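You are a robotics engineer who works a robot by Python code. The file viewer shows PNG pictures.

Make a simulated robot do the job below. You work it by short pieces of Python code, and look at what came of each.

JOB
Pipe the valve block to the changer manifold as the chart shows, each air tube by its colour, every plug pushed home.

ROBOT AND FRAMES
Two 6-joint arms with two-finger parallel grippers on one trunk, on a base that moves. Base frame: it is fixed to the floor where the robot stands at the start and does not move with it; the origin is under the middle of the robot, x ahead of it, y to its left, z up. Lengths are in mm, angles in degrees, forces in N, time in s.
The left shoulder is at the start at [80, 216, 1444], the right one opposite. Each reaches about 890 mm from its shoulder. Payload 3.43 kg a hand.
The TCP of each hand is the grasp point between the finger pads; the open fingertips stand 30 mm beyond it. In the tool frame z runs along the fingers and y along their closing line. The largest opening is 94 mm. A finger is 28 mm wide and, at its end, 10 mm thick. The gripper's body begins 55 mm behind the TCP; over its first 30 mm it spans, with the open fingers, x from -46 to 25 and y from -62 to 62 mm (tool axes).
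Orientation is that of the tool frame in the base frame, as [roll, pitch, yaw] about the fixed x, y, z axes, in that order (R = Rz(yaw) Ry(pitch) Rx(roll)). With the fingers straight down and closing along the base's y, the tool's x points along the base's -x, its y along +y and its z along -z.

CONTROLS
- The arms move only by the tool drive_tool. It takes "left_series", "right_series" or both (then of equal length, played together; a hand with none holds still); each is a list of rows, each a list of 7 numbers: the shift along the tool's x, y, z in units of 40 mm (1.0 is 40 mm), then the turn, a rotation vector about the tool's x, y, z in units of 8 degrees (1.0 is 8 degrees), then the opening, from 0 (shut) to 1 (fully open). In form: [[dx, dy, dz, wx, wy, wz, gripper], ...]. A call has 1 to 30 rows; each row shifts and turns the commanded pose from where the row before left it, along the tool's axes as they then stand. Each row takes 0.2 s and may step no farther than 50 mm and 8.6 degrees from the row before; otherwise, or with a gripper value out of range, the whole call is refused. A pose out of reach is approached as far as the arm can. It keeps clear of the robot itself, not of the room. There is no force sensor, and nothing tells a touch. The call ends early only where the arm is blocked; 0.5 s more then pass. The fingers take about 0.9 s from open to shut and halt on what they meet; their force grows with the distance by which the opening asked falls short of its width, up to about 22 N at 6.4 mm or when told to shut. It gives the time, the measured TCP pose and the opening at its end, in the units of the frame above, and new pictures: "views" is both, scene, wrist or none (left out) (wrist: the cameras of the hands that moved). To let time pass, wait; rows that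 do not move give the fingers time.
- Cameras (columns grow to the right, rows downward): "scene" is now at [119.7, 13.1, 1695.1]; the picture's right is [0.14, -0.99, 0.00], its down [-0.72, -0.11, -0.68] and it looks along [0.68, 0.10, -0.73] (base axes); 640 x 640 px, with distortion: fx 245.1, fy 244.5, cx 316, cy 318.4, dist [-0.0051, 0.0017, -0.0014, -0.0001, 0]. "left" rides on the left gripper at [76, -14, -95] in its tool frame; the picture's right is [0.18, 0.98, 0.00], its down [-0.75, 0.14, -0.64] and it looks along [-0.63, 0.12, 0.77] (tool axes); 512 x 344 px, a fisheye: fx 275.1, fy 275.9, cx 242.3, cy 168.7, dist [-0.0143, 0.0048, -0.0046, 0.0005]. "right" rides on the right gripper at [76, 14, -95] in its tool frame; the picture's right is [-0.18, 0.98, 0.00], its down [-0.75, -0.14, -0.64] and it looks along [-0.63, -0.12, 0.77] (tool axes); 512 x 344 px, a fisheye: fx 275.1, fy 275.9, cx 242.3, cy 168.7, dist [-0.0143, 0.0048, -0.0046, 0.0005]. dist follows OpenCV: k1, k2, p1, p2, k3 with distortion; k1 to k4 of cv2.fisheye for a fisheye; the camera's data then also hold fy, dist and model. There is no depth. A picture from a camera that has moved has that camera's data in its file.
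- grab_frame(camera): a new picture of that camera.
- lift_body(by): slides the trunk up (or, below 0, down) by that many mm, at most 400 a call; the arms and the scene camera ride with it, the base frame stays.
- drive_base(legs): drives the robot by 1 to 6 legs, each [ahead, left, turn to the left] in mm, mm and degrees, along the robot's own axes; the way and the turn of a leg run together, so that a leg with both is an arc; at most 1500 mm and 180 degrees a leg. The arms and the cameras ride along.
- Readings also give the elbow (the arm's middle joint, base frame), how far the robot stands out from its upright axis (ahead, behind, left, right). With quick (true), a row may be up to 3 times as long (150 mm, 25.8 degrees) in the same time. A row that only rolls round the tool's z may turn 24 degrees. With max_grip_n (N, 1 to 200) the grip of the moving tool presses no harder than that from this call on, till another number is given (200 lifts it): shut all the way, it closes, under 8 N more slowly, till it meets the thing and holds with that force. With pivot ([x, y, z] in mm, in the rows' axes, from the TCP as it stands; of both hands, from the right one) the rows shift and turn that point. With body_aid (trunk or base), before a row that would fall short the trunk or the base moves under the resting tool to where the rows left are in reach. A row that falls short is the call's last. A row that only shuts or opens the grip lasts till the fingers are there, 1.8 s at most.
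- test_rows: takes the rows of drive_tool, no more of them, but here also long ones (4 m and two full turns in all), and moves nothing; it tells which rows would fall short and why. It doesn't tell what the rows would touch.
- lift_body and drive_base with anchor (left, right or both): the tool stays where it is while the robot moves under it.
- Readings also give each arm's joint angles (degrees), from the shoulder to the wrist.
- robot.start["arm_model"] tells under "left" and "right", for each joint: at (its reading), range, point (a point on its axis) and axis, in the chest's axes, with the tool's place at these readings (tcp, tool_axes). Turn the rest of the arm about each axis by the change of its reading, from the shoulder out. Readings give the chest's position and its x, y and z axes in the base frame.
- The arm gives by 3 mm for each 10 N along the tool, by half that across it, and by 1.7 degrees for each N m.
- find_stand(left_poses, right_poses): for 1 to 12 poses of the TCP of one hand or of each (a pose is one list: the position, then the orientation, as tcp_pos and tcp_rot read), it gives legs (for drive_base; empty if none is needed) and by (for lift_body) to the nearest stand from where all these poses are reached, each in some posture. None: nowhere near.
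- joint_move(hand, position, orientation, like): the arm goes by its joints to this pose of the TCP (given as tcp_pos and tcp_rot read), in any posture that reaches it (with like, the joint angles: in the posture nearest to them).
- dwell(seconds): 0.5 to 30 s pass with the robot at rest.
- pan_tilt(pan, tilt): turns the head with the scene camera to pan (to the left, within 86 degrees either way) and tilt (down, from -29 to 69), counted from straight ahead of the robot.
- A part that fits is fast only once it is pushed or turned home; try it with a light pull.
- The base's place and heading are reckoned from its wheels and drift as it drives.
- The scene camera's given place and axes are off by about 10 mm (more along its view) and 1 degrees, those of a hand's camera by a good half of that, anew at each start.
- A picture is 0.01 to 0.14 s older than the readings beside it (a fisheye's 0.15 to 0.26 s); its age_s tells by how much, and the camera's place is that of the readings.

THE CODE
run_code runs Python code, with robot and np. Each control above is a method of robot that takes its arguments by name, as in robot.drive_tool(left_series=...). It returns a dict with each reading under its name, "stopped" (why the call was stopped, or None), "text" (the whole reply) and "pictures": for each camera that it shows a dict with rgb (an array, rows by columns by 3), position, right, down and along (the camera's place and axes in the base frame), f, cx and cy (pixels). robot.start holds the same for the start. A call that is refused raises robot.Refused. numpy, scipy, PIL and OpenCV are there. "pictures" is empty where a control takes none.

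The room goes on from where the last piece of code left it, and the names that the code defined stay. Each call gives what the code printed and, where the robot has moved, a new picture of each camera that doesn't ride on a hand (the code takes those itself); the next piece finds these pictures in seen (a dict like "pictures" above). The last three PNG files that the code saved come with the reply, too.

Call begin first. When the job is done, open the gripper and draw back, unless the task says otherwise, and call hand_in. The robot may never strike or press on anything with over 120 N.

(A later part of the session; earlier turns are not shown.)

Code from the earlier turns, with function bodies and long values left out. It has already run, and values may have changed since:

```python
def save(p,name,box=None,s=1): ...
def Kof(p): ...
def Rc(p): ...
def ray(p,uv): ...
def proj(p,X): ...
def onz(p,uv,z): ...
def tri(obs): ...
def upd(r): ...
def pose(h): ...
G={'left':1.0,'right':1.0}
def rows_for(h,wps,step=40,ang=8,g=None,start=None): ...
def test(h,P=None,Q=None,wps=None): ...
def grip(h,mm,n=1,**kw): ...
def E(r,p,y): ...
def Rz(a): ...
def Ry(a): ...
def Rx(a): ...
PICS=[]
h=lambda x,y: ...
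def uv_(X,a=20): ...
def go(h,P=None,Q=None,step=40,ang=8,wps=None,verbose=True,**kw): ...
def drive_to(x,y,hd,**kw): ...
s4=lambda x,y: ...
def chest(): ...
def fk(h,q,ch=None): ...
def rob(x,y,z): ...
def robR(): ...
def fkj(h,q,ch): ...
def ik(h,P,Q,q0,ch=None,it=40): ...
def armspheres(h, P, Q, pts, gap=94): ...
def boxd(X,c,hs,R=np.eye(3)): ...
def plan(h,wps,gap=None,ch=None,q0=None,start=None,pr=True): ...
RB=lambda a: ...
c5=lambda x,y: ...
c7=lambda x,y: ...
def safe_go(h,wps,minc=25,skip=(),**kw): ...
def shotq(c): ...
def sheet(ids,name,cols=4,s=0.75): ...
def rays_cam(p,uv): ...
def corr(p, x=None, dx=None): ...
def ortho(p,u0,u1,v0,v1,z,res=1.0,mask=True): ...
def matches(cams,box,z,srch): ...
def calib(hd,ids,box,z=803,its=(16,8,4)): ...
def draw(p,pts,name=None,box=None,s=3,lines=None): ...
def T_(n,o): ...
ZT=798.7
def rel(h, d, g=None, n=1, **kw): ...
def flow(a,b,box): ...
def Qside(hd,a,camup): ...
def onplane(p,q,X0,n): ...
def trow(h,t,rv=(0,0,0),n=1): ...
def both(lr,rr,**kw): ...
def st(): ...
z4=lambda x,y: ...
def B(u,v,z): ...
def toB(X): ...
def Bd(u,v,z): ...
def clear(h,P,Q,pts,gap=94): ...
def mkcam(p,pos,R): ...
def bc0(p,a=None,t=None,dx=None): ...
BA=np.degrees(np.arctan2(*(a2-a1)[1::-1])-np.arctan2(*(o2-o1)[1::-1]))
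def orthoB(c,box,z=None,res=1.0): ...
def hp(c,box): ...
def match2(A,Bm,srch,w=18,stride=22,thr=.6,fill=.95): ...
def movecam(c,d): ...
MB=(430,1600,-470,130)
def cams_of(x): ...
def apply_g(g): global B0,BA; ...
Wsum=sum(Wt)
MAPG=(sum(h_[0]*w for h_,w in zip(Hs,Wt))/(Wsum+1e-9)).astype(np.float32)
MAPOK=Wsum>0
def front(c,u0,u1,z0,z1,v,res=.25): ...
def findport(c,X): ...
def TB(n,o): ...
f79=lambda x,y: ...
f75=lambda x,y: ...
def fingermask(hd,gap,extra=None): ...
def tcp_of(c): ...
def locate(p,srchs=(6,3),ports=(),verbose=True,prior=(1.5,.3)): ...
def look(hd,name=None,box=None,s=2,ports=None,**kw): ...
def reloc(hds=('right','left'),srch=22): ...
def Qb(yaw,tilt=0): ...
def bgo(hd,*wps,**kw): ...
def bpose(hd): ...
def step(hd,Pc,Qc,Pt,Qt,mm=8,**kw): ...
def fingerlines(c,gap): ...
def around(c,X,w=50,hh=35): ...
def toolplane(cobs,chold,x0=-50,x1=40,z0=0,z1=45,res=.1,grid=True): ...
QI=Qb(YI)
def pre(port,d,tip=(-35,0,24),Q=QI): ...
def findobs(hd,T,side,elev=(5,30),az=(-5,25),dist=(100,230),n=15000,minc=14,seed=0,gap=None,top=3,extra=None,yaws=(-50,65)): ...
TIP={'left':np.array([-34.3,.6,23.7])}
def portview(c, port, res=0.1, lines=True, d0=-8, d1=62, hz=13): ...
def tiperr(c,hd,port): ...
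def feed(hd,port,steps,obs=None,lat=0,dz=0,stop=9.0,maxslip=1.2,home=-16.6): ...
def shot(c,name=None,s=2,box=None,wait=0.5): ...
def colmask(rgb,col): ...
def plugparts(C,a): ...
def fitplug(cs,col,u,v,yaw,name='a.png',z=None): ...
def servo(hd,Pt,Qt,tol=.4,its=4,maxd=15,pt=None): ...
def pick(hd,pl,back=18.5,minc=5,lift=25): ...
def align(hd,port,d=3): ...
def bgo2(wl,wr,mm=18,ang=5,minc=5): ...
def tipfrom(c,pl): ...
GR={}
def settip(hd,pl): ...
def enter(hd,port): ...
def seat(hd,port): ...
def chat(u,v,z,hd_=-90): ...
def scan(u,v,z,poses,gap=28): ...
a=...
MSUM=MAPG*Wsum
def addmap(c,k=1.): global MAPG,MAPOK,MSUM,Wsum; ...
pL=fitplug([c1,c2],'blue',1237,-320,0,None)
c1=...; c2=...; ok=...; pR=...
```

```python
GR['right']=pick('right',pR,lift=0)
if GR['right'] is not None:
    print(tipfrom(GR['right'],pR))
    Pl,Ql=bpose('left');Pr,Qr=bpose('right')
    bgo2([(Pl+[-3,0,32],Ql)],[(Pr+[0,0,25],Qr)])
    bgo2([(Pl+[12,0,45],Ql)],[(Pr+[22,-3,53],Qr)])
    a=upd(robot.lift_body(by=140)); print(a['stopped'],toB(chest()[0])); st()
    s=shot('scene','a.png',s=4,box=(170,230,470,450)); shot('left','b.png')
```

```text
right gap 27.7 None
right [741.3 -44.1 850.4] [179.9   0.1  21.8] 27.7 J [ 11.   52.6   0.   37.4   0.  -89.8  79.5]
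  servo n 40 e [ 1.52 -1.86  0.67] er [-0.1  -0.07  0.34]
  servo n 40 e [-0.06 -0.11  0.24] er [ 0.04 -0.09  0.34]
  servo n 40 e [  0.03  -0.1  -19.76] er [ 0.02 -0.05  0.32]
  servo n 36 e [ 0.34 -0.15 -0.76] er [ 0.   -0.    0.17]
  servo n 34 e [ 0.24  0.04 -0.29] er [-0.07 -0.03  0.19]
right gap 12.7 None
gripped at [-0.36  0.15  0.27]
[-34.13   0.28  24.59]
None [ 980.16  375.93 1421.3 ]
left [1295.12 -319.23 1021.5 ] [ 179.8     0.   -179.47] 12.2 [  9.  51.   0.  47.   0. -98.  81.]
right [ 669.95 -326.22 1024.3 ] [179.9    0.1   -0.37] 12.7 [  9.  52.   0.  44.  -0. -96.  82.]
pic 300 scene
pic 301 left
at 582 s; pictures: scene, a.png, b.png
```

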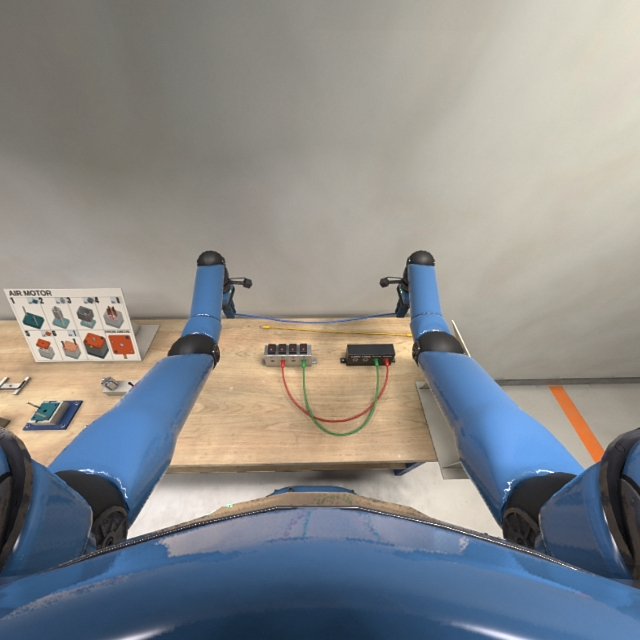

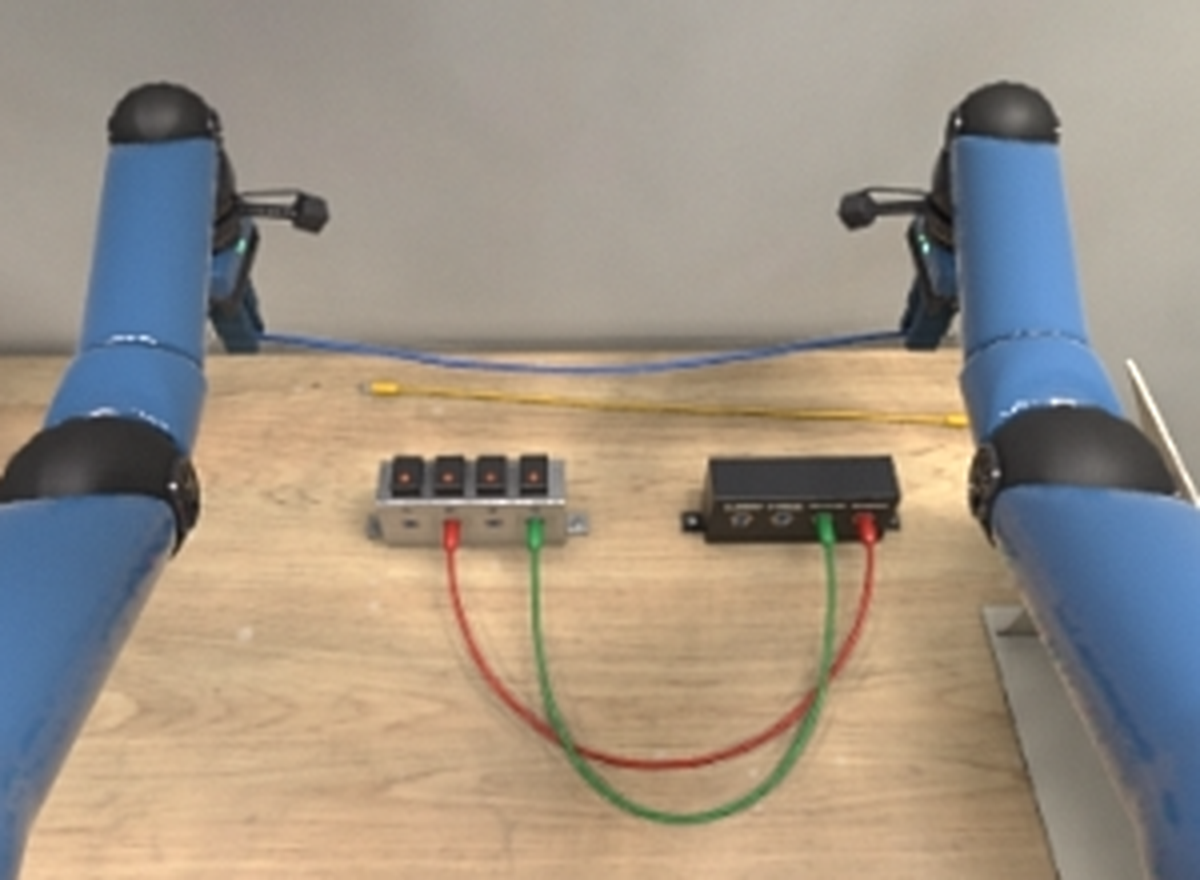

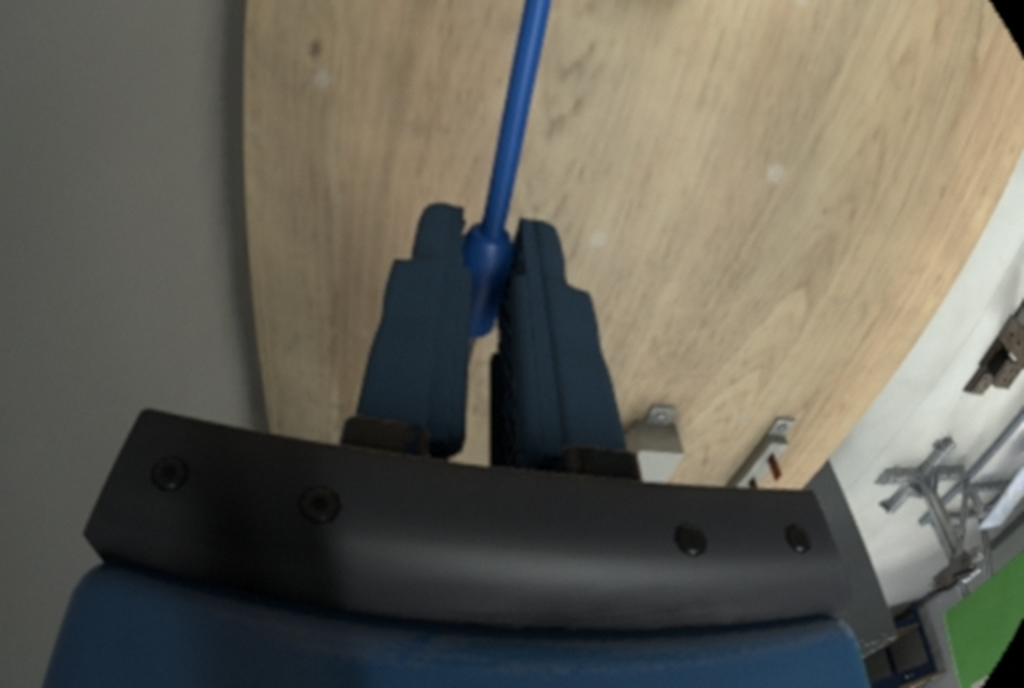

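```python
a=upd(robot.lift_body(by=25))
ok=bgo2([((1325,-215,1020),Qb(-3)),((1290,-150,985),Qb(-30)),((1200,-125,930),Qb(-65)),(pre('V1',35)+[0,0,15],QI),(pre('V1',25),QI)],
        [((705,-215,1020),Qb(-177)),((730,-150,985),Qb(-150)),((775,-130,930),Qb(-115)),(pre('FREE',35)+[0,0,15],QI),(pre('FREE',25),QI)],minc=8)
cl=look('left','a.png');cr=look('right','b.png')
s=shot('scene','c.png',s=4,box=(150,290,450,490))
print(tipfrom(GR['left'],pL),tipfrom(GR['right'],pR))
```

```text
pic 302 left
loc left 235 1 d [ 0.02 -0.58 -0.55 -0.05  0.07  0.12] med px 0.06
pic 303 right
loc right 117 0 d [-2.21 -0.41 -1.21  0.05  0.04 -0.03] med px 0.09
pic 304 scene
[-33.82   0.38  24.35] [-34.13   0.28  24.59]
at 591 s; pictures: scene, a.png, b.png, c.png
```

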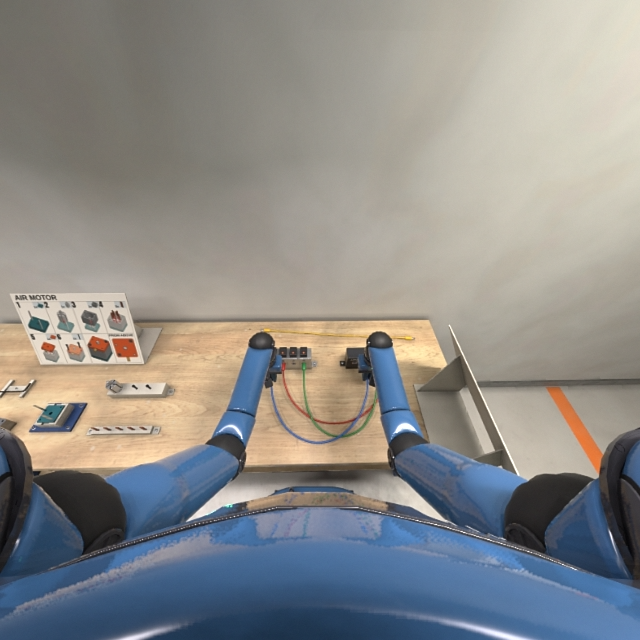

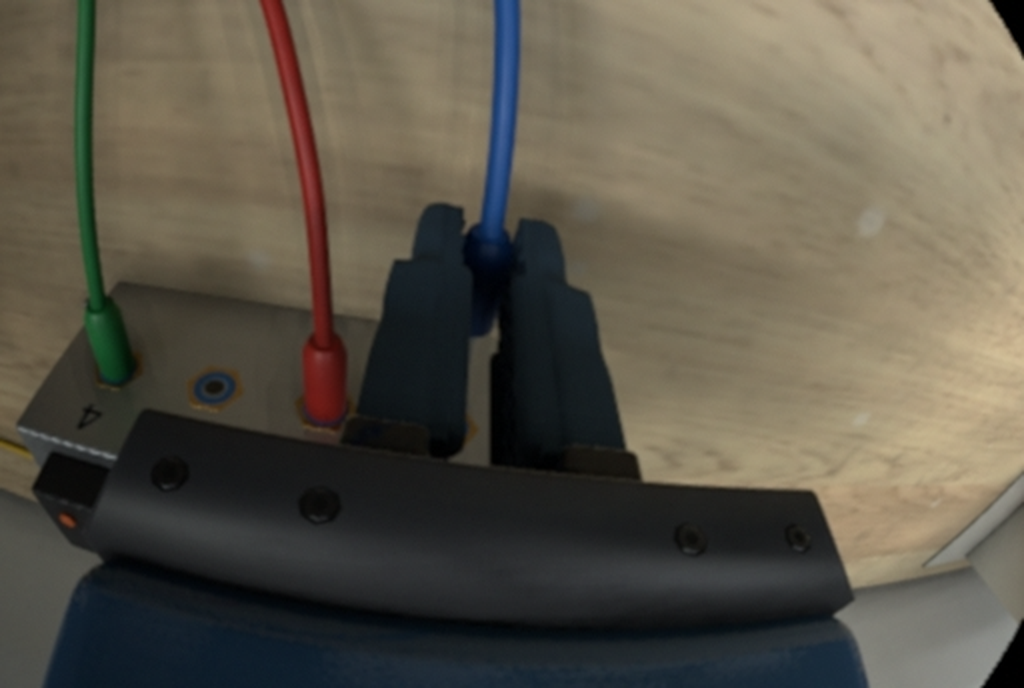

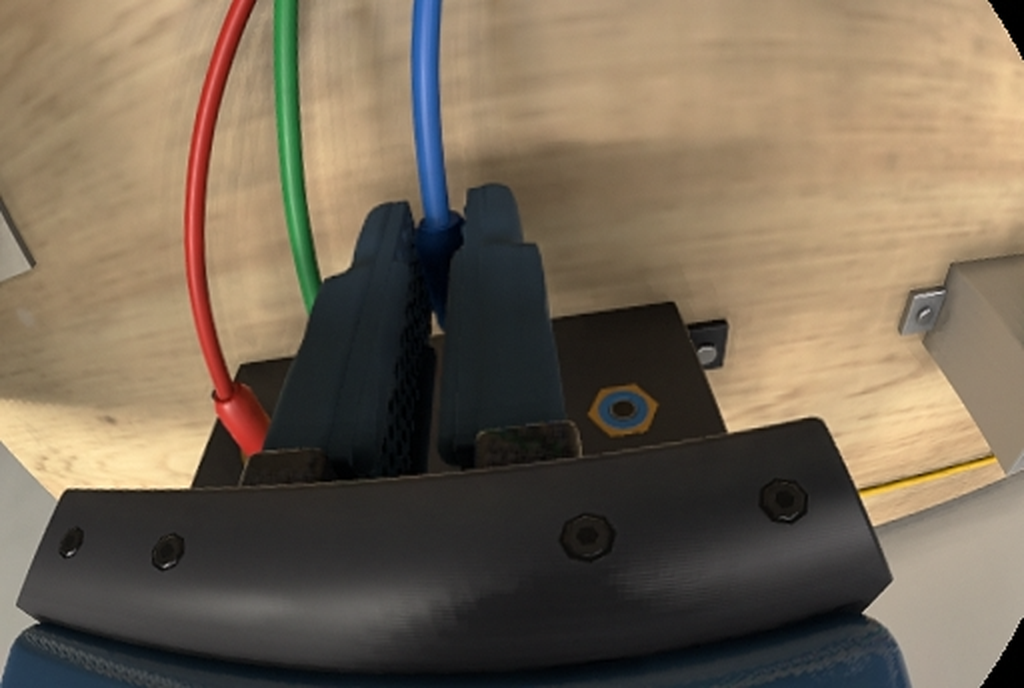

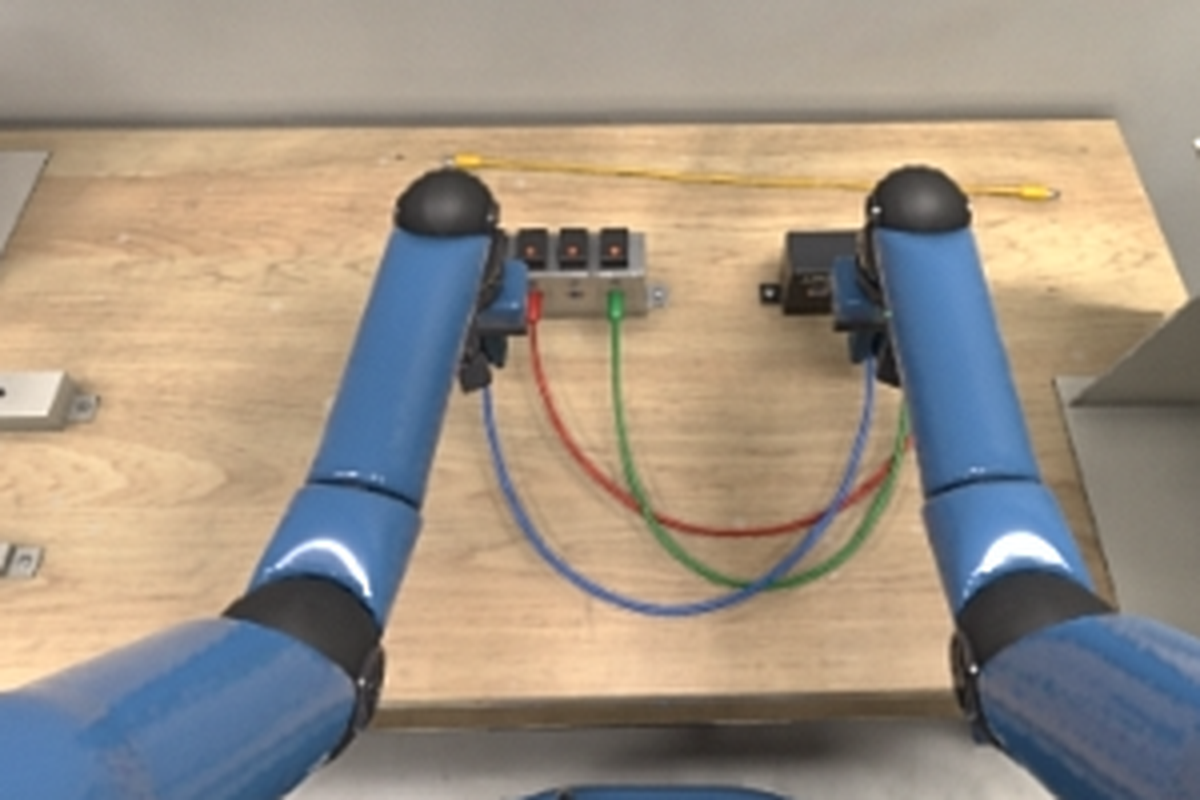

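```python
def settip(hd,pl):
    t=tipfrom(GR[hd],pl); TIP[hd]=np.array([t[0],.2,t[2]-1.0]) if hd=='left' else np.array([t[0],0,t[2]-.5]); print('TIP',hd,TIP[hd])
settip('left',pL);settip('right',pR)
e=enter('left','V1')
if e is not None and e[0]<-3: seat('left','V1')
save(PICS[-1],'a.png',s=2)
```

```text
TIP left [-33.82   0.2   23.35]
TIP right [-34.13   0.    24.09]
  servo n 237 e [  0.08 -24.06   1.01] er [ 0.05 -0.18  0.01]
  servo n 221 e [1.07 0.49 0.52] er [ 0.07 -0.19  0.02]
  servo n 220 e [1.08 0.57 0.51] er [ 0.1  -0.19  0.02]
  servo n 221 e [ 0.06 -0.33 -0.07] er [ 0.09 -0.19  0.02]
tip d,lat,z [ 3.33 -0.05  0.07]
cmd 2.1304811248332163 tip [ 0.82 -0.18  0.69] lag -0.23 rot [-0.07  0.17 -0.02] slip px [-0.01  0.01  1.  ] None
cmd 3 tip [-1.78  0.25  0.34] lag 0.30 rot [-0.02  0.18 -0.03] slip px [ 0.04 -0.04  1.  ] None
cmd 5.5 tip [-3.64  0.03 -0.31] lag 0.94 rot [ 0.09  0.19 -0.04] slip px [ 0.03 -0.07  1.  ] None
cmd 3 tip [-5.81  0.09 -0.3 ] lag 0.85 slip [ 0.05 -0.12  1.  ] None
cmd 6 tip [-9.09  0.07 -0.26] lag 0.57 slip [ 0.03 -0.16  0.99] None
cmd 8 tip [-10.16   0.1   -0.28] lag 1.50 slip [ 0.05 -0.22  0.99] None
cmd 10 tip [-10.7    0.12  -0.26] lag 2.96 slip [ 0.04 -0.23  0.99] None
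cmd 12 tip [-11.37   0.13  -0.27] lag 4.29 slip [ 0.04 -0.24  0.99] None
cmd 14 tip [-11.91   0.07  -0.29] lag 5.75 slip [ 0.05 -0.29  0.99] None
cmd 16 tip [-16.16   0.04  -0.34] lag 3.50 slip [ 0.03 -0.26  0.99] None
cmd 18 tip [-16.19   0.09  -0.32] lag 5.47 slip [ 0.03 -0.29  0.99] None
cmd -5.4739109624717734 tip [-16.22   0.07  -0.31] lag -5.52 rot [ 0.04  0.18 -0.03] slip px [ 0.02 -0.31  0.99] None
cmd -8.473910962471773 tip [-16.21   0.1   -0.25] lag -8.52 rot [-0.35  0.21 -0.03] slip px [ 0.03 -0.21  0.99] None
cmd -5.4739109624717734 tip [-16.23   0.08  -0.28] lag -5.53 rot [-0.22  0.21 -0.03] slip px [ 0.03 -0.19  0.99] None
HOME V1 [-16.23   0.08  -0.28]
at 612 s; pictures: scene, a.png
```

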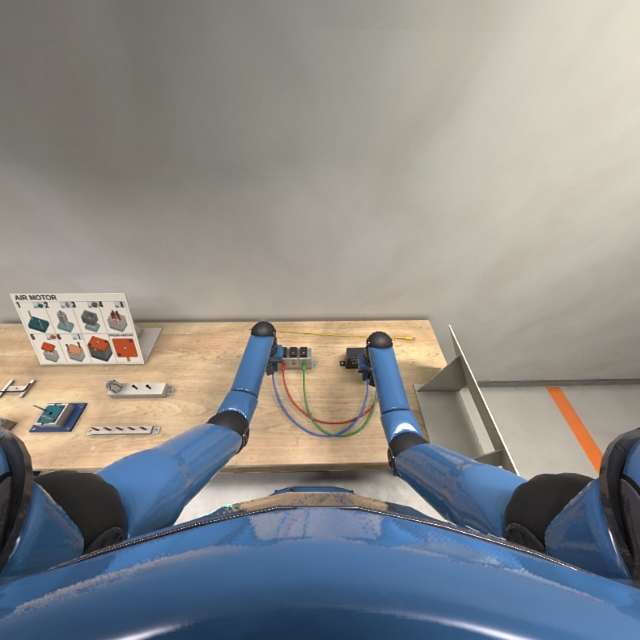

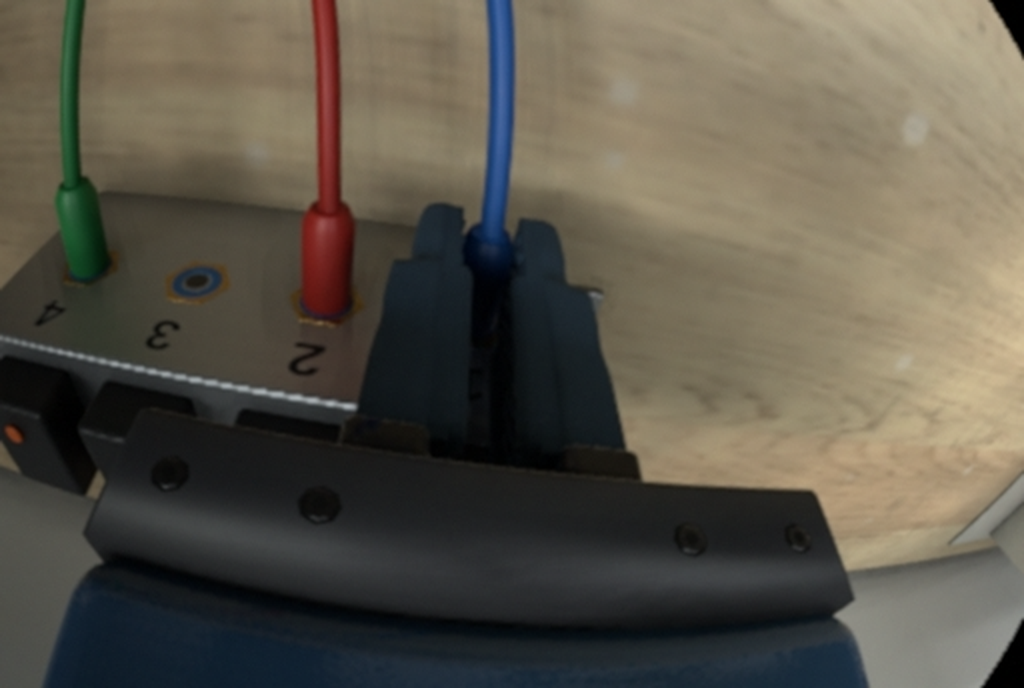

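```python
e=enter('right','FREE')
if e is not None and e[0]<-3 and seat('right','FREE'):
    G['left']=G['right']=22/94; both(trow('left',(0,0,0),n=4),trow('right',(0,0,0),n=4))
    both(trow('left',(0,0,-50),n=4),trow('right',(0,0,-50),n=4))
    G['left']=G['right']=1
    bgo2([((1146,-150,970),Qb(-90,-5)),((1110,-120,960),Qb(-90,-15))],[((786,-150,970),Qb(-90,-5)),((770,-120,960),Qb(-90,-15))],mm=30)
cl=look('left','a.png');cr=look('right','b.png')
```

```text
servo n 117 e [  0.91 -24.04   1.06] er [ 0.2  -0.1  -0.14]
  servo n 81 e [0.79 0.63 0.42] er [ 0.25 -0.08 -0.14]
  servo n 79 e [ 0.7  -0.09  0.97] er [ 0.19 -0.1  -0.13]
  servo n 77 e [-0.36  0.19  0.41] er [ 0.24 -0.09 -0.14]
tip d,lat,z [ 2.81  0.35 -0.41]
cmd 1.6074194145536096 tip [1.52 0.3  0.09] lag 0.31 rot [-0.25  0.1   0.14] slip px [0.01 0.03 1.  ] None
cmd 3 tip [-1.16  0.13 -0.18] lag 0.35 rot [-0.12  0.11  0.11] slip px [-0.02 -0.    1.  ] None
cmd 5.5 tip [-3.33 -0.16 -1.01] lag 0.68 rot [0.08 0.12 0.09] slip px [-0.07  0.02  0.99] None
cmd 3 tip [-5.01 -0.2  -1.06] lag 1.48 slip [-0.07  0.06  0.99] None
cmd 6 tip [-8.01 -0.18 -1.04] lag 1.47 slip [-0.13 -0.03  0.98] None
cmd 8 tip [-9.4  -0.19 -1.07] lag 2.08 slip [-0.16  0.02  0.98] None
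cmd 10 tip [-10.18  -0.18  -1.01] lag 3.31 slip [-0.1  -0.01  0.98] None
cmd 12 tip [-11.16  -0.19  -1.09] lag 4.32 slip [-0.11 -0.01  0.98] None
cmd 14 tip [-11.87  -0.15  -1.19] lag 5.62 slip [-0.1  -0.01  0.97] None
cmd 16 tip [-15.37  -0.18  -1.14] lag 4.11 slip [-0.11 -0.02  0.97] None
cmd 18 tip [-15.87  -0.22  -1.12] lag 5.62 slip [-0.1  -0.04  0.97] None
cmd 20 tip [-15.86  -0.21  -1.14] lag 7.63 slip [-0.08 -0.05  0.97] None
cmd -7.626829934206006 tip [-15.82  -0.24  -0.97] lag -7.61 rot [0.05 0.07 0.14] slip px [-0.13  0.02  0.99] None
cmd -10.626829934206006 tip [-15.87  -0.2   -1.05] lag -10.65 rot [-0.35  0.07  0.13] slip px [-0.16  0.02  0.99] None
cmd -7.626829934206006 tip [-15.85  -0.19  -1.1 ] lag -7.64 rot [0.01 0.07 0.13] slip px [-0.12 -0.01  0.99] None
HOME FREE [-15.85  -0.19  -1.1 ]
pic 350 left
loc left 242 1 d [ 0.7  -1.25 -1.38 -0.12  0.1   0.09] med px 0.05
pic 351 right
loc right 117 1 d [-0.97  0.25 -0.06 -0.06 -0.02 -0.07] med px 0.08
at 641 s; pictures: scene, a.png, b.png
```

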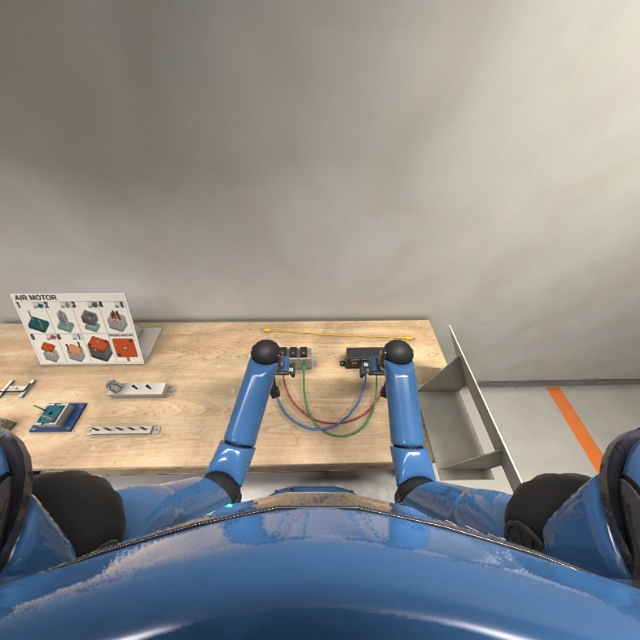

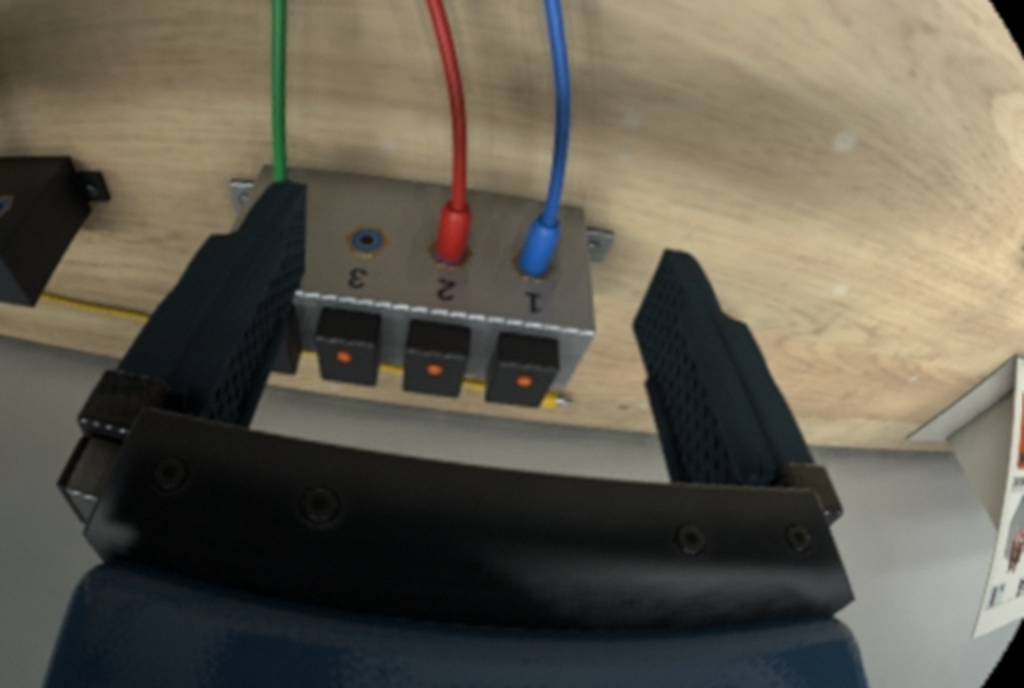

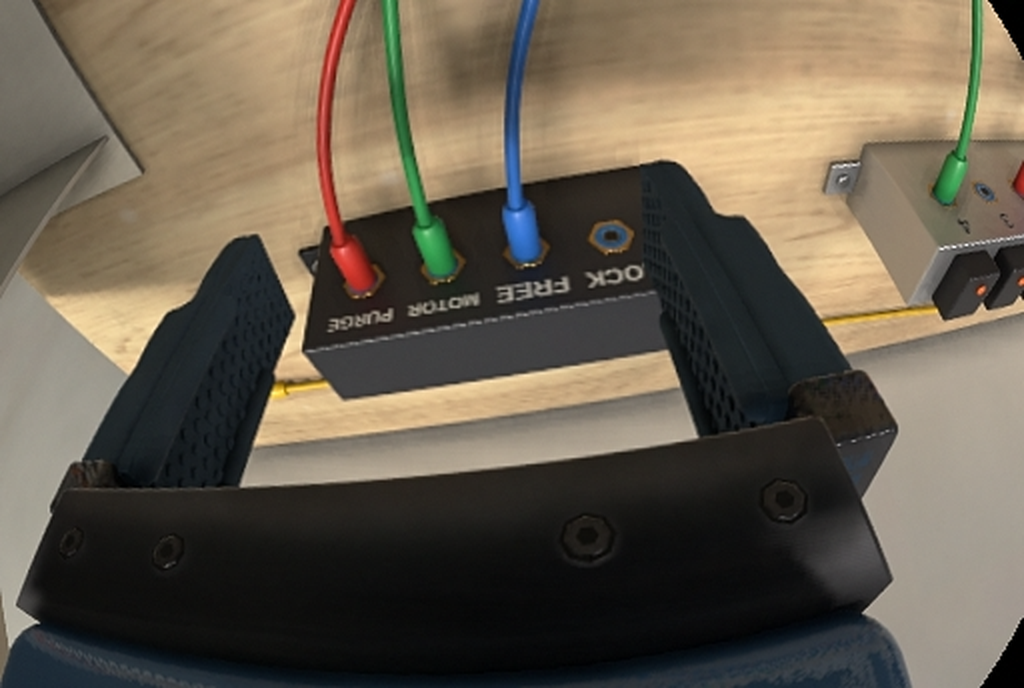

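```python
grip('left',0);grip('right',60)
ok=bgo('left',((1270,-150,960),Qb(-80,-12)),((1290,-290,950),Qb(-40,-5)),minc=12)
ok=ok and bgo('right',((760,-200,990),Qb(-100,-10)),((700,-260,985),Qb(-130,-5)),((660,-305,960),Qb(-150,-5)),minc=15)
if ok:
    a=upd(robot.lift_body(by=-90,anchor='both')); print(a['stopped'],toB(chest()[0]))
    QL=Rx(-20)@Qb(0)
    ok=bgo('left',((1250,-370,900),Rx(-15)@Qb(-15)),minc=12) and bgo('right',((665,-335,890),Qb(-170)),minc=12)
    a=upd(robot.lift_body(by=-110,anchor='both')); print(a['stopped'],toB(chest()[0])); st()
    plan('left',[(B(1208,-429,860),Rz(BA)@QL),(B(1208,-429,832),Rz(BA)@QL),(B(1210,-353,832),Rz(BA)@QL)])
```

```text
left gap 0.0 None
right gap 59.7 None
left [1325.6  227.9  949. ] [-179.7    4.9  162.3] 0.0 J [  7.8  40.2   0.   49.7  -3.1 -86.1  42.2]
right [747.2 -24.2 958.4] [-179.9    4.8   52. ] 59.7 J [  8.8  45.4   0.   41.7  -3.8 -84.1  51.7]
None [ 982.13  375.99 1358.2 ]
left [1317.8  137.   898. ] [-165.7    3.9 -172.3] 0.0 J [  4.7  50.1   0.   36.1   1.3 -71.4  69.9]
NOT RUN err 7.6 {} [  9.19  68.61   0.     2.    -0.02 -66.35  70.93]
None [ 981.34  376.96 1261.  ]
left [1248.31 -369.7   898.5 ] [-165.5     3.9   165.43] 0.0 [  5.  49.   0.  55.   1. -89.  70.]
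right [ 658.65 -304.13  958.  ] [-179.9     4.9    29.93] 59.7 [   9.   49.    0.   68.   -4. -114.   50.]
  wp q [  0.85  62.4    0.    21.31   0.36 -63.59  88.95] err 4.8
  wp q [  0.85  59.88   0.    22.     0.36 -61.74  88.94] err 16.4
  wp q [  1.17  40.01   0.    59.72   0.45 -79.75  88.72] err 0.1
  emax 16.4 jump 17 {'bench': 1, 'wall': 27, 'valve': 14}
at 654 s; pictures: scene
```

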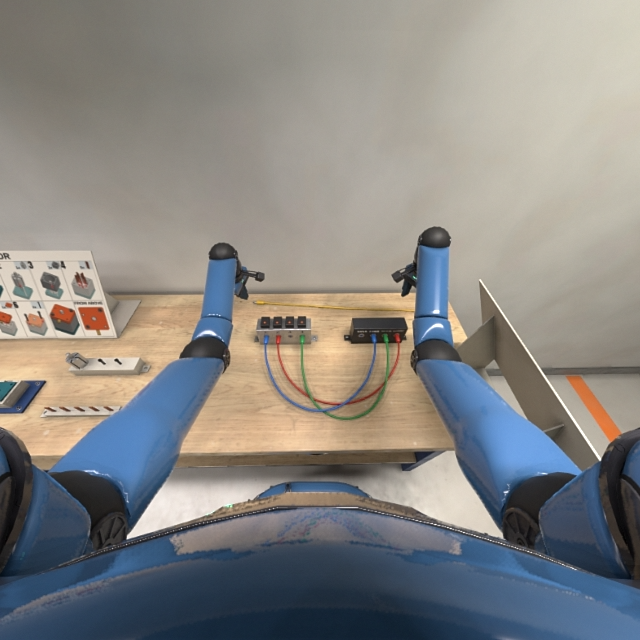

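```python
ok=bgo('right',((660,-335,885),Qb(-170)),minc=12)
a=upd(robot.lift_body(by=-55,anchor='both')); print(a['stopped'],toB(chest()[0])); st()
QL=Rx(-22)@Qb(0); QR=Rx(-20)@Qb(180)
plan('left',[(B(1208,-429,860),Rz(BA)@QL),(B(1208,-429,832),Rz(BA)@QL),(B(1210,-353,832),Rz(BA)@QL)])
plan('right',[(B(600,-386,865),Rz(BA)@QR),(B(575,-386,832),Rz(BA)@QR),(B(575,-338,832),Rz(BA)@QR)],gap=0)
cl=look('left','a.png');cr=look('right','b.png')
print('wall foot',[onz(cl,h(*q),ZT) for q in [(200,100)]])
```

```text
right [760.2 -51.2 884.9] [-179.5    0.    32.1] 59.7 J [  9.4  55.6   0.   41.6  -0.1 -97.6  70.7]
None [ 981.99  376.7  1204.  ]
left [1248.85 -369.7   897.9 ] [-165.5     3.9   165.43] 0.0 [  5.  52.   0.  60.   1. -97.  70.]
right [ 661.02 -334.36  885.8 ] [-179.7     0.     10.03] 59.7 [  10.   57.    0.   49.   -0. -106.   70.]
  wp q [  0.8   59.08   0.    37.62   0.36 -74.71  89.07] err 0.0
  wp q [  0.8   59.64   0.    31.47   0.37 -69.11  89.03] err 0.0
  wp q [  1.12  40.15   0.    69.33   0.47 -87.49  88.84] err 0.0
  emax 0.2 jump 17 {'bench': 1, 'wall': 30, 'valve': 12}
  wp q [ 15.31  54.56   0.    48.07   5.18 -83.3   75.07] err 0.0
  wp q [ 17.46  56.33   0.    38.62   6.04 -75.86  72.16] err 0.0
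  wp q [ 18.84  44.57   0.    61.55   6.31 -87.11  72.01] err 0.0
  emax 0.0 jump 13 {'bench': 1, 'wall': 70, 'man': 41, 'parked': 6, 'pstand': -14}
pic 352 left
loc left 196 0 d [-0.51 -0.9   0.55 -0.2   0.12  0.09] med px 0.08
pic 353 right
loc right 47 0 d [-1.16  0.95 -1.65  0.14  0.   -0.16] med px 0.08
wall foot [array([1214.42, -531.94,  798.7 ])]
at 658 s; pictures: scene, a.png, b.png
```

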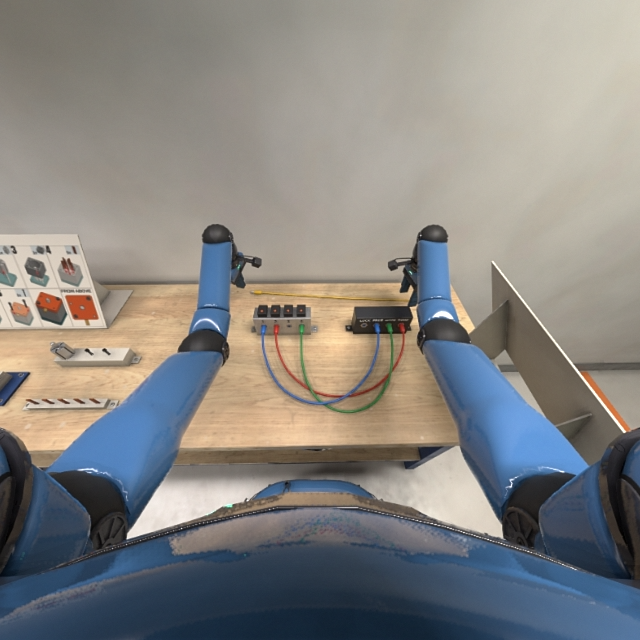

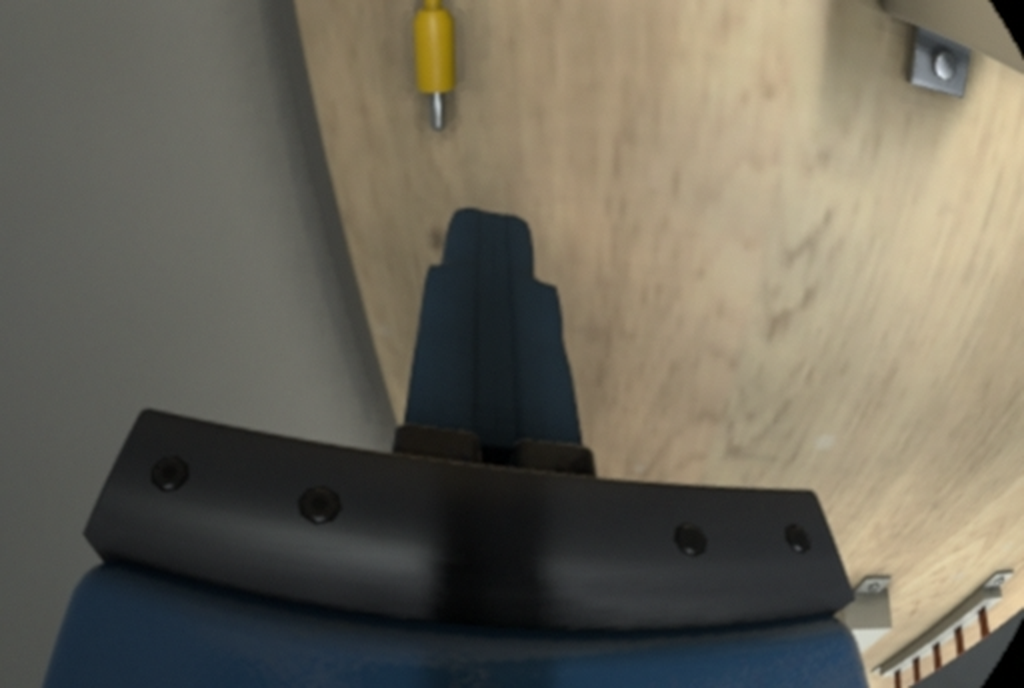

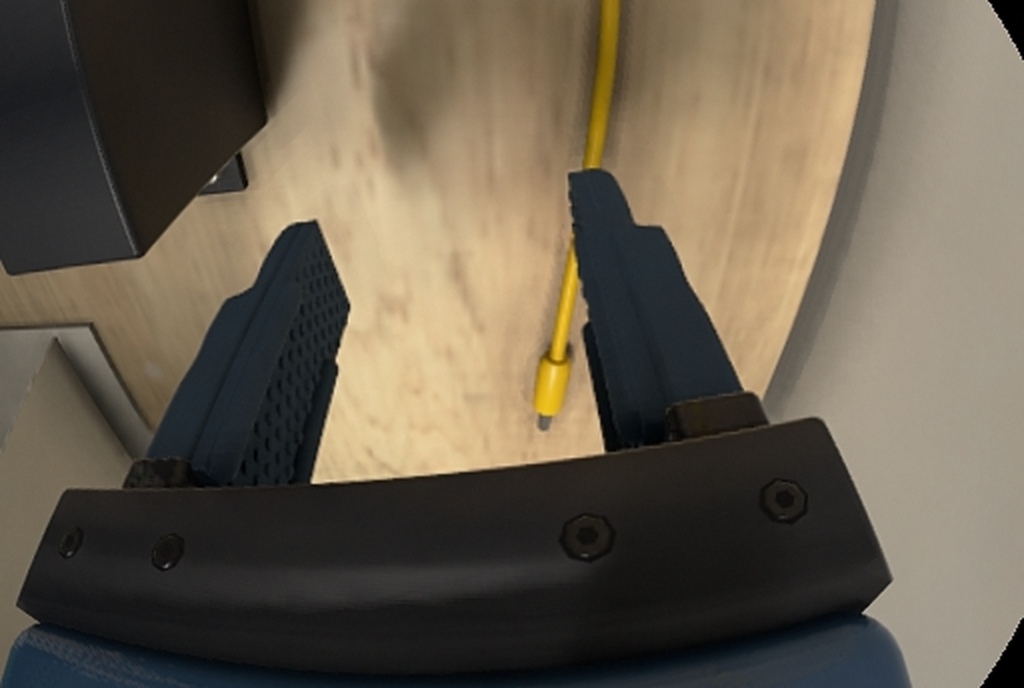

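```python
addmap(cl); print('rear edge',onz(cl,h(332,200),ZT),onz(cl,h(395,425),ZT))
ok=bgo('left',((1208,-428,862),QL),minc=10)
c=servo('left',(1208,-428,836),QL,maxd=35,tol=.8,its=2)
draw(c,[],'a.png',box=(160,40,340,200),s=4,lines=fingerlines(c,0))
Pc,Qc=tcp_of(c)
if np.linalg.norm(Pc-[1208,-428,836])<3:
    step('left',Pc,Qc,(1208,-428,832.3),Qc); step('left',(1208,-428,832.3),Qc,(1211,-355,832.6),Qc,mm=5)
    bgo('left',((1211,-360,860),QL),((1235,-345,872),Qb(-20)),minc=-2); c1=look('left','b.png')
```

```text
rear edge [1268.31 -469.71  798.7 ] [1415.7  -466.59  798.7 ]
left [1302.7   70.1  864.3] [-158.1    0.2 -157.6] 0.0 J [  0.9  58.5   0.   39.3   0.3 -75.9  89.1]
  servo n 64 e [  0.03   1.82 -26.64] er [ 0.11 -0.19 -0.1 ]
  servo n 43 e [0.   0.15 0.88] er [-0.01 -0.06 -0.14]
  servo n 42 e [0.08 0.56 1.38] er [-0.01 -0.08 -0.13]
left [1296.   154.2  872.1] [-179.9   -0.1 -178. ] 0.0 J [   3.3   57.8    0.    45.1    0.1 -102.8   66.4]
pic 357 left
loc left 156 0 d [-0.3  -1.19  0.62 -0.23  0.01 -0.02] med px 0.07
at 668 s; pictures: scene, a.png, b.png
```

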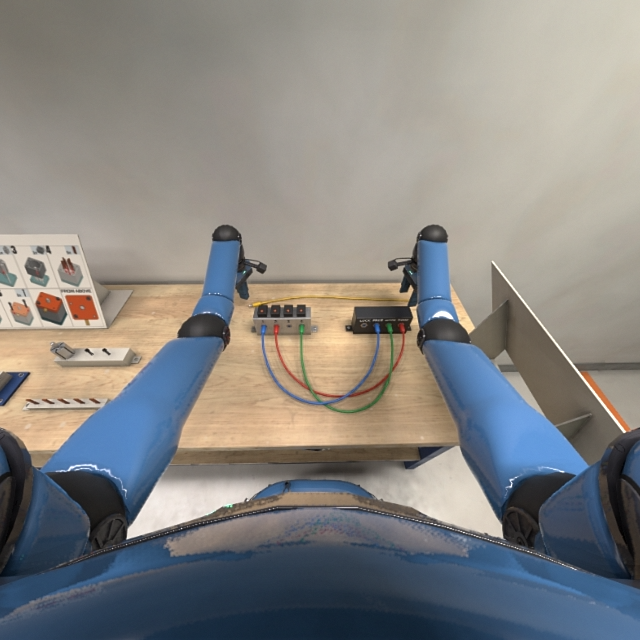

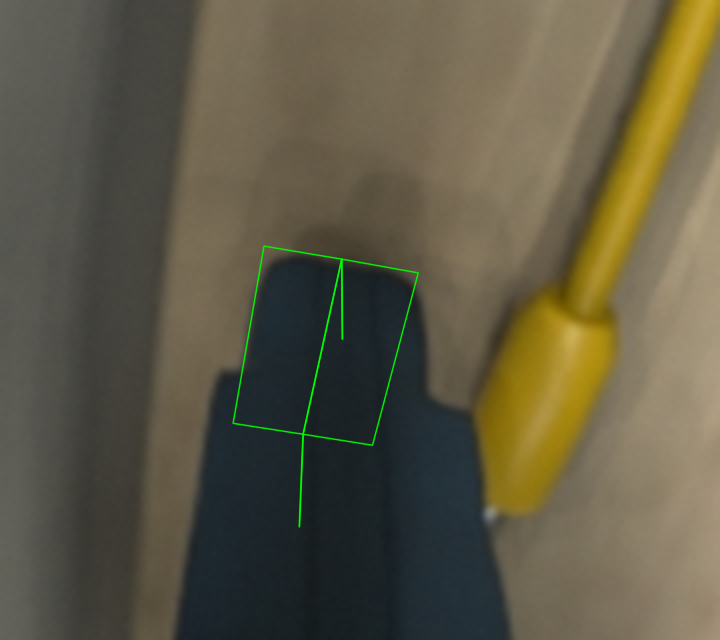

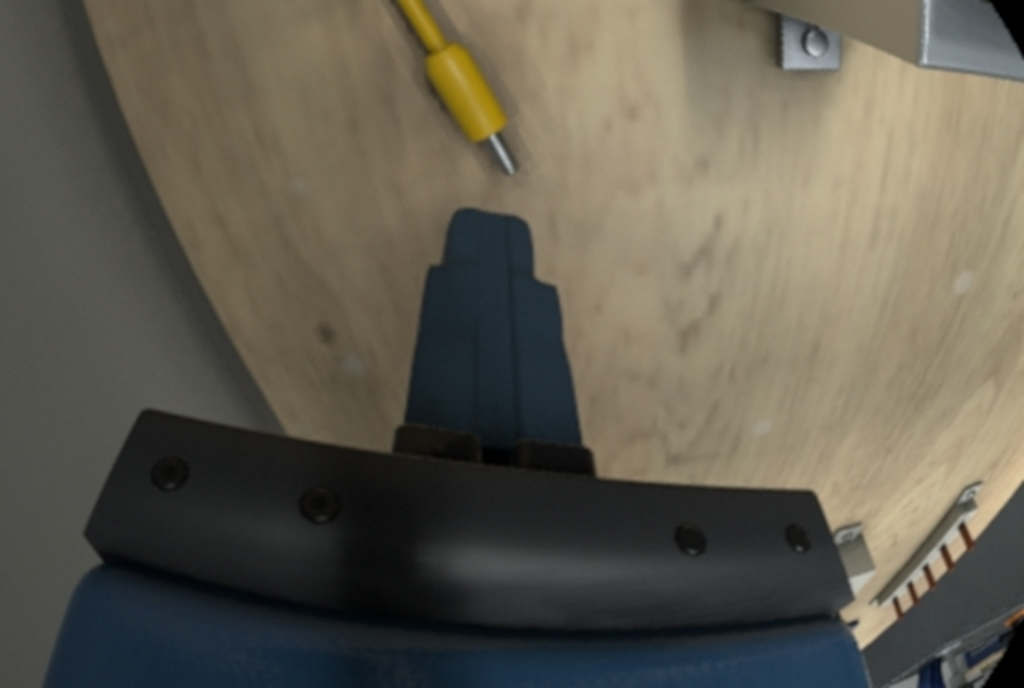

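```python
addmap(c1); grip('left',60)
ok=bgo('left',((1205,-350,870),Qb(20)),minc=10); c2=look('left'); addmap(c2)
X=onz(c1,h(487,132),ZT+6.6); print(X)
pL=fitplug([c1,c2],'yellow',X[0],X[1],22,'a.png')
GR['left']=pick('left',pL,lift=0)
if GR['left'] is not None:
    print(tipfrom(GR['left'],pL)); P_,Q_=bpose('left')
    bgo('left',(P_+[3,0,8],Q_),(P_+[84,22,8],Qb(6)),minc=0,step=12)
    c1=look('right','b.png')
```

```text
left gap 59.8 None
left [1271.8  138.3  872.5] [ 179.8    0.  -138. ] 59.8 J [   0.7   58.8    0.    42.8    0.1 -101.7  109.1]
loc left 56 0 d [-0.62 -0.55  0.41 -0.11 -0.24  0.12] med px 0.18
[1212.24 -343.01  805.3 ]
plug yellow [1210.67 -342.75   19.9 ]
left gap 27.7 None
left [1257.2  136.1  851.4] [ 179.8    0.1 -138. ] 27.7 J [ -0.5  57.7   0.   41.2   0.  -99.2 110.3]
  servo n 50 e [1.84 0.74 0.35] er [-0.1   0.08 -0.13]
  servo n 56 e [-0.18  0.41  0.63] er [-0.18  0.03 -0.16]
  servo n 55 e [ -0.06   0.42 -19.36] er [-0.15  0.04 -0.16]
  servo n 42 e [-0.19  0.82  0.89] er [-0.16 -0.19 -0.2 ]
  servo n 41 e [-0.14 -0.1   0.47] er [-0.12 -0.1  -0.19]
left gap 12.8 None
gripped at [ 0.11  0.37 -0.12]
[-34.28  -0.34  24.17]
left [1328.6  192.   839.8] [ 179.7    0.2 -151.6] 12.8 J [   7.3   52.3    0.    50.    -0.2 -102.6   88.6]
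pic 365 right
loc right 48 0 d [-1.19  1.36 -1.75  0.03  0.02 -0.13] med px 0.09
at 681 s; pictures: scene, a.png, b.png
```

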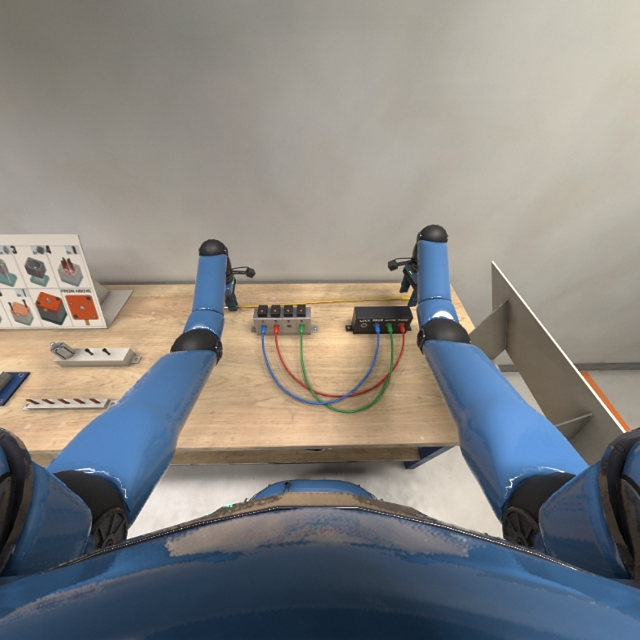

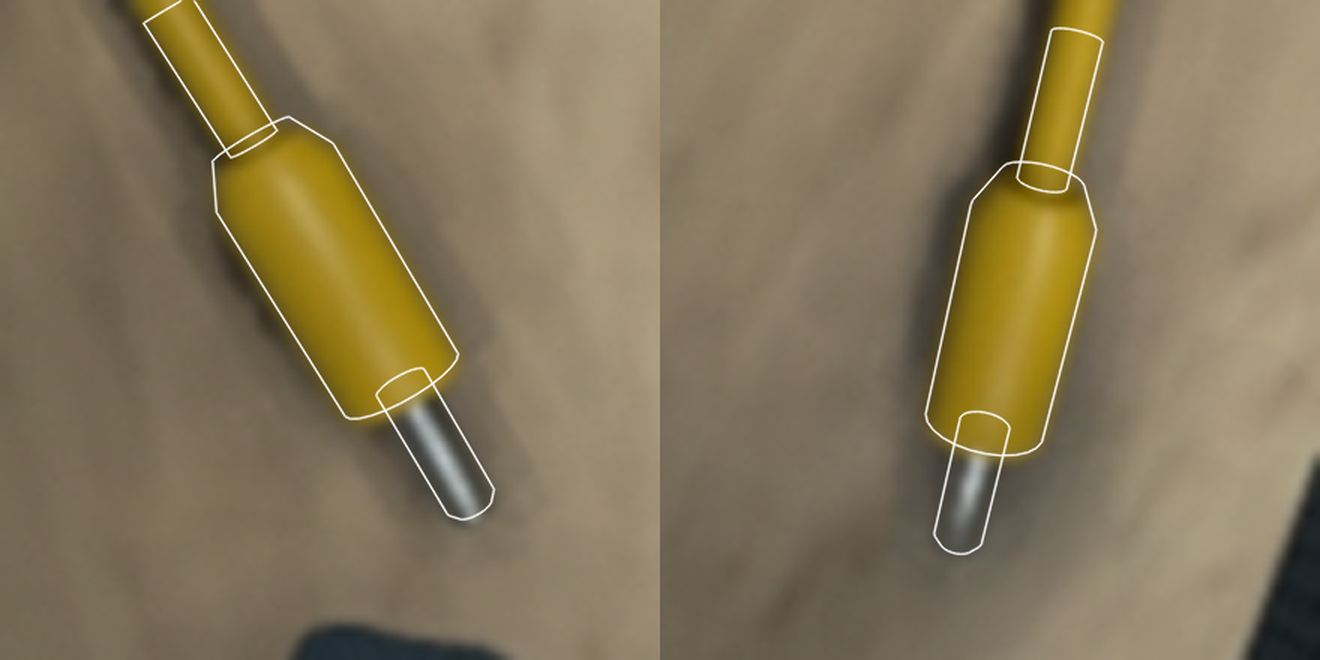

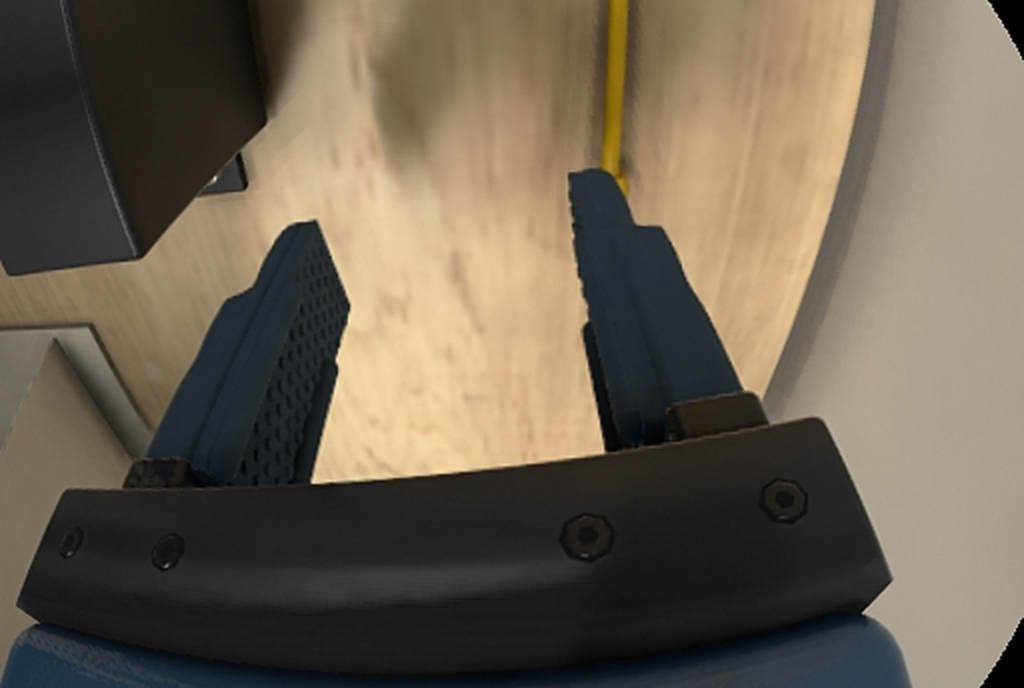

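```python
grip('right',94); c1=look('right','b.png')
X=onz(c1,h(612,175),ZT+6.6); print(X)
pR=fitplug([c1],'yellow',X[0]-29,X[1],-179,'a.png')
grip('right',0)
plan('right',[(B(pR[0]+14,pR[1]-17,865),Rz(BA)@QR),(B(pR[0]+14,pR[1]-17,832),Rz(BA)@QR),(B(pR[0]+14,-340,832),Rz(BA)@QR)],gap=0)
```

```text
right gap 93.4 None
pic 366 right
loc right 57 0 d [-1.06  0.93 -1.86  0.11  0.05 -0.17] med px 0.10
[ 657.64 -383.61  805.3 ]
plug yellow [ 630.74 -382.21 -181.17]
right gap 0.4 None
  wp q [ 11.08  55.11   0.    47.     3.77 -82.45  79.18] err 0.0
  wp q [ 11.08  54.64   0.    42.02   3.83 -77.01  78.81] err 0.0
  wp q [ 12.2   41.18   0.    67.92   4.11 -89.49  78.58] err 0.0
  emax 0.0 jump 15 {'bench': 1, 'wall': 57, 'man': 7, 'parked': 51, 'pstand': 33}
at 684 s; pictures: scene, b.png, a.png
```

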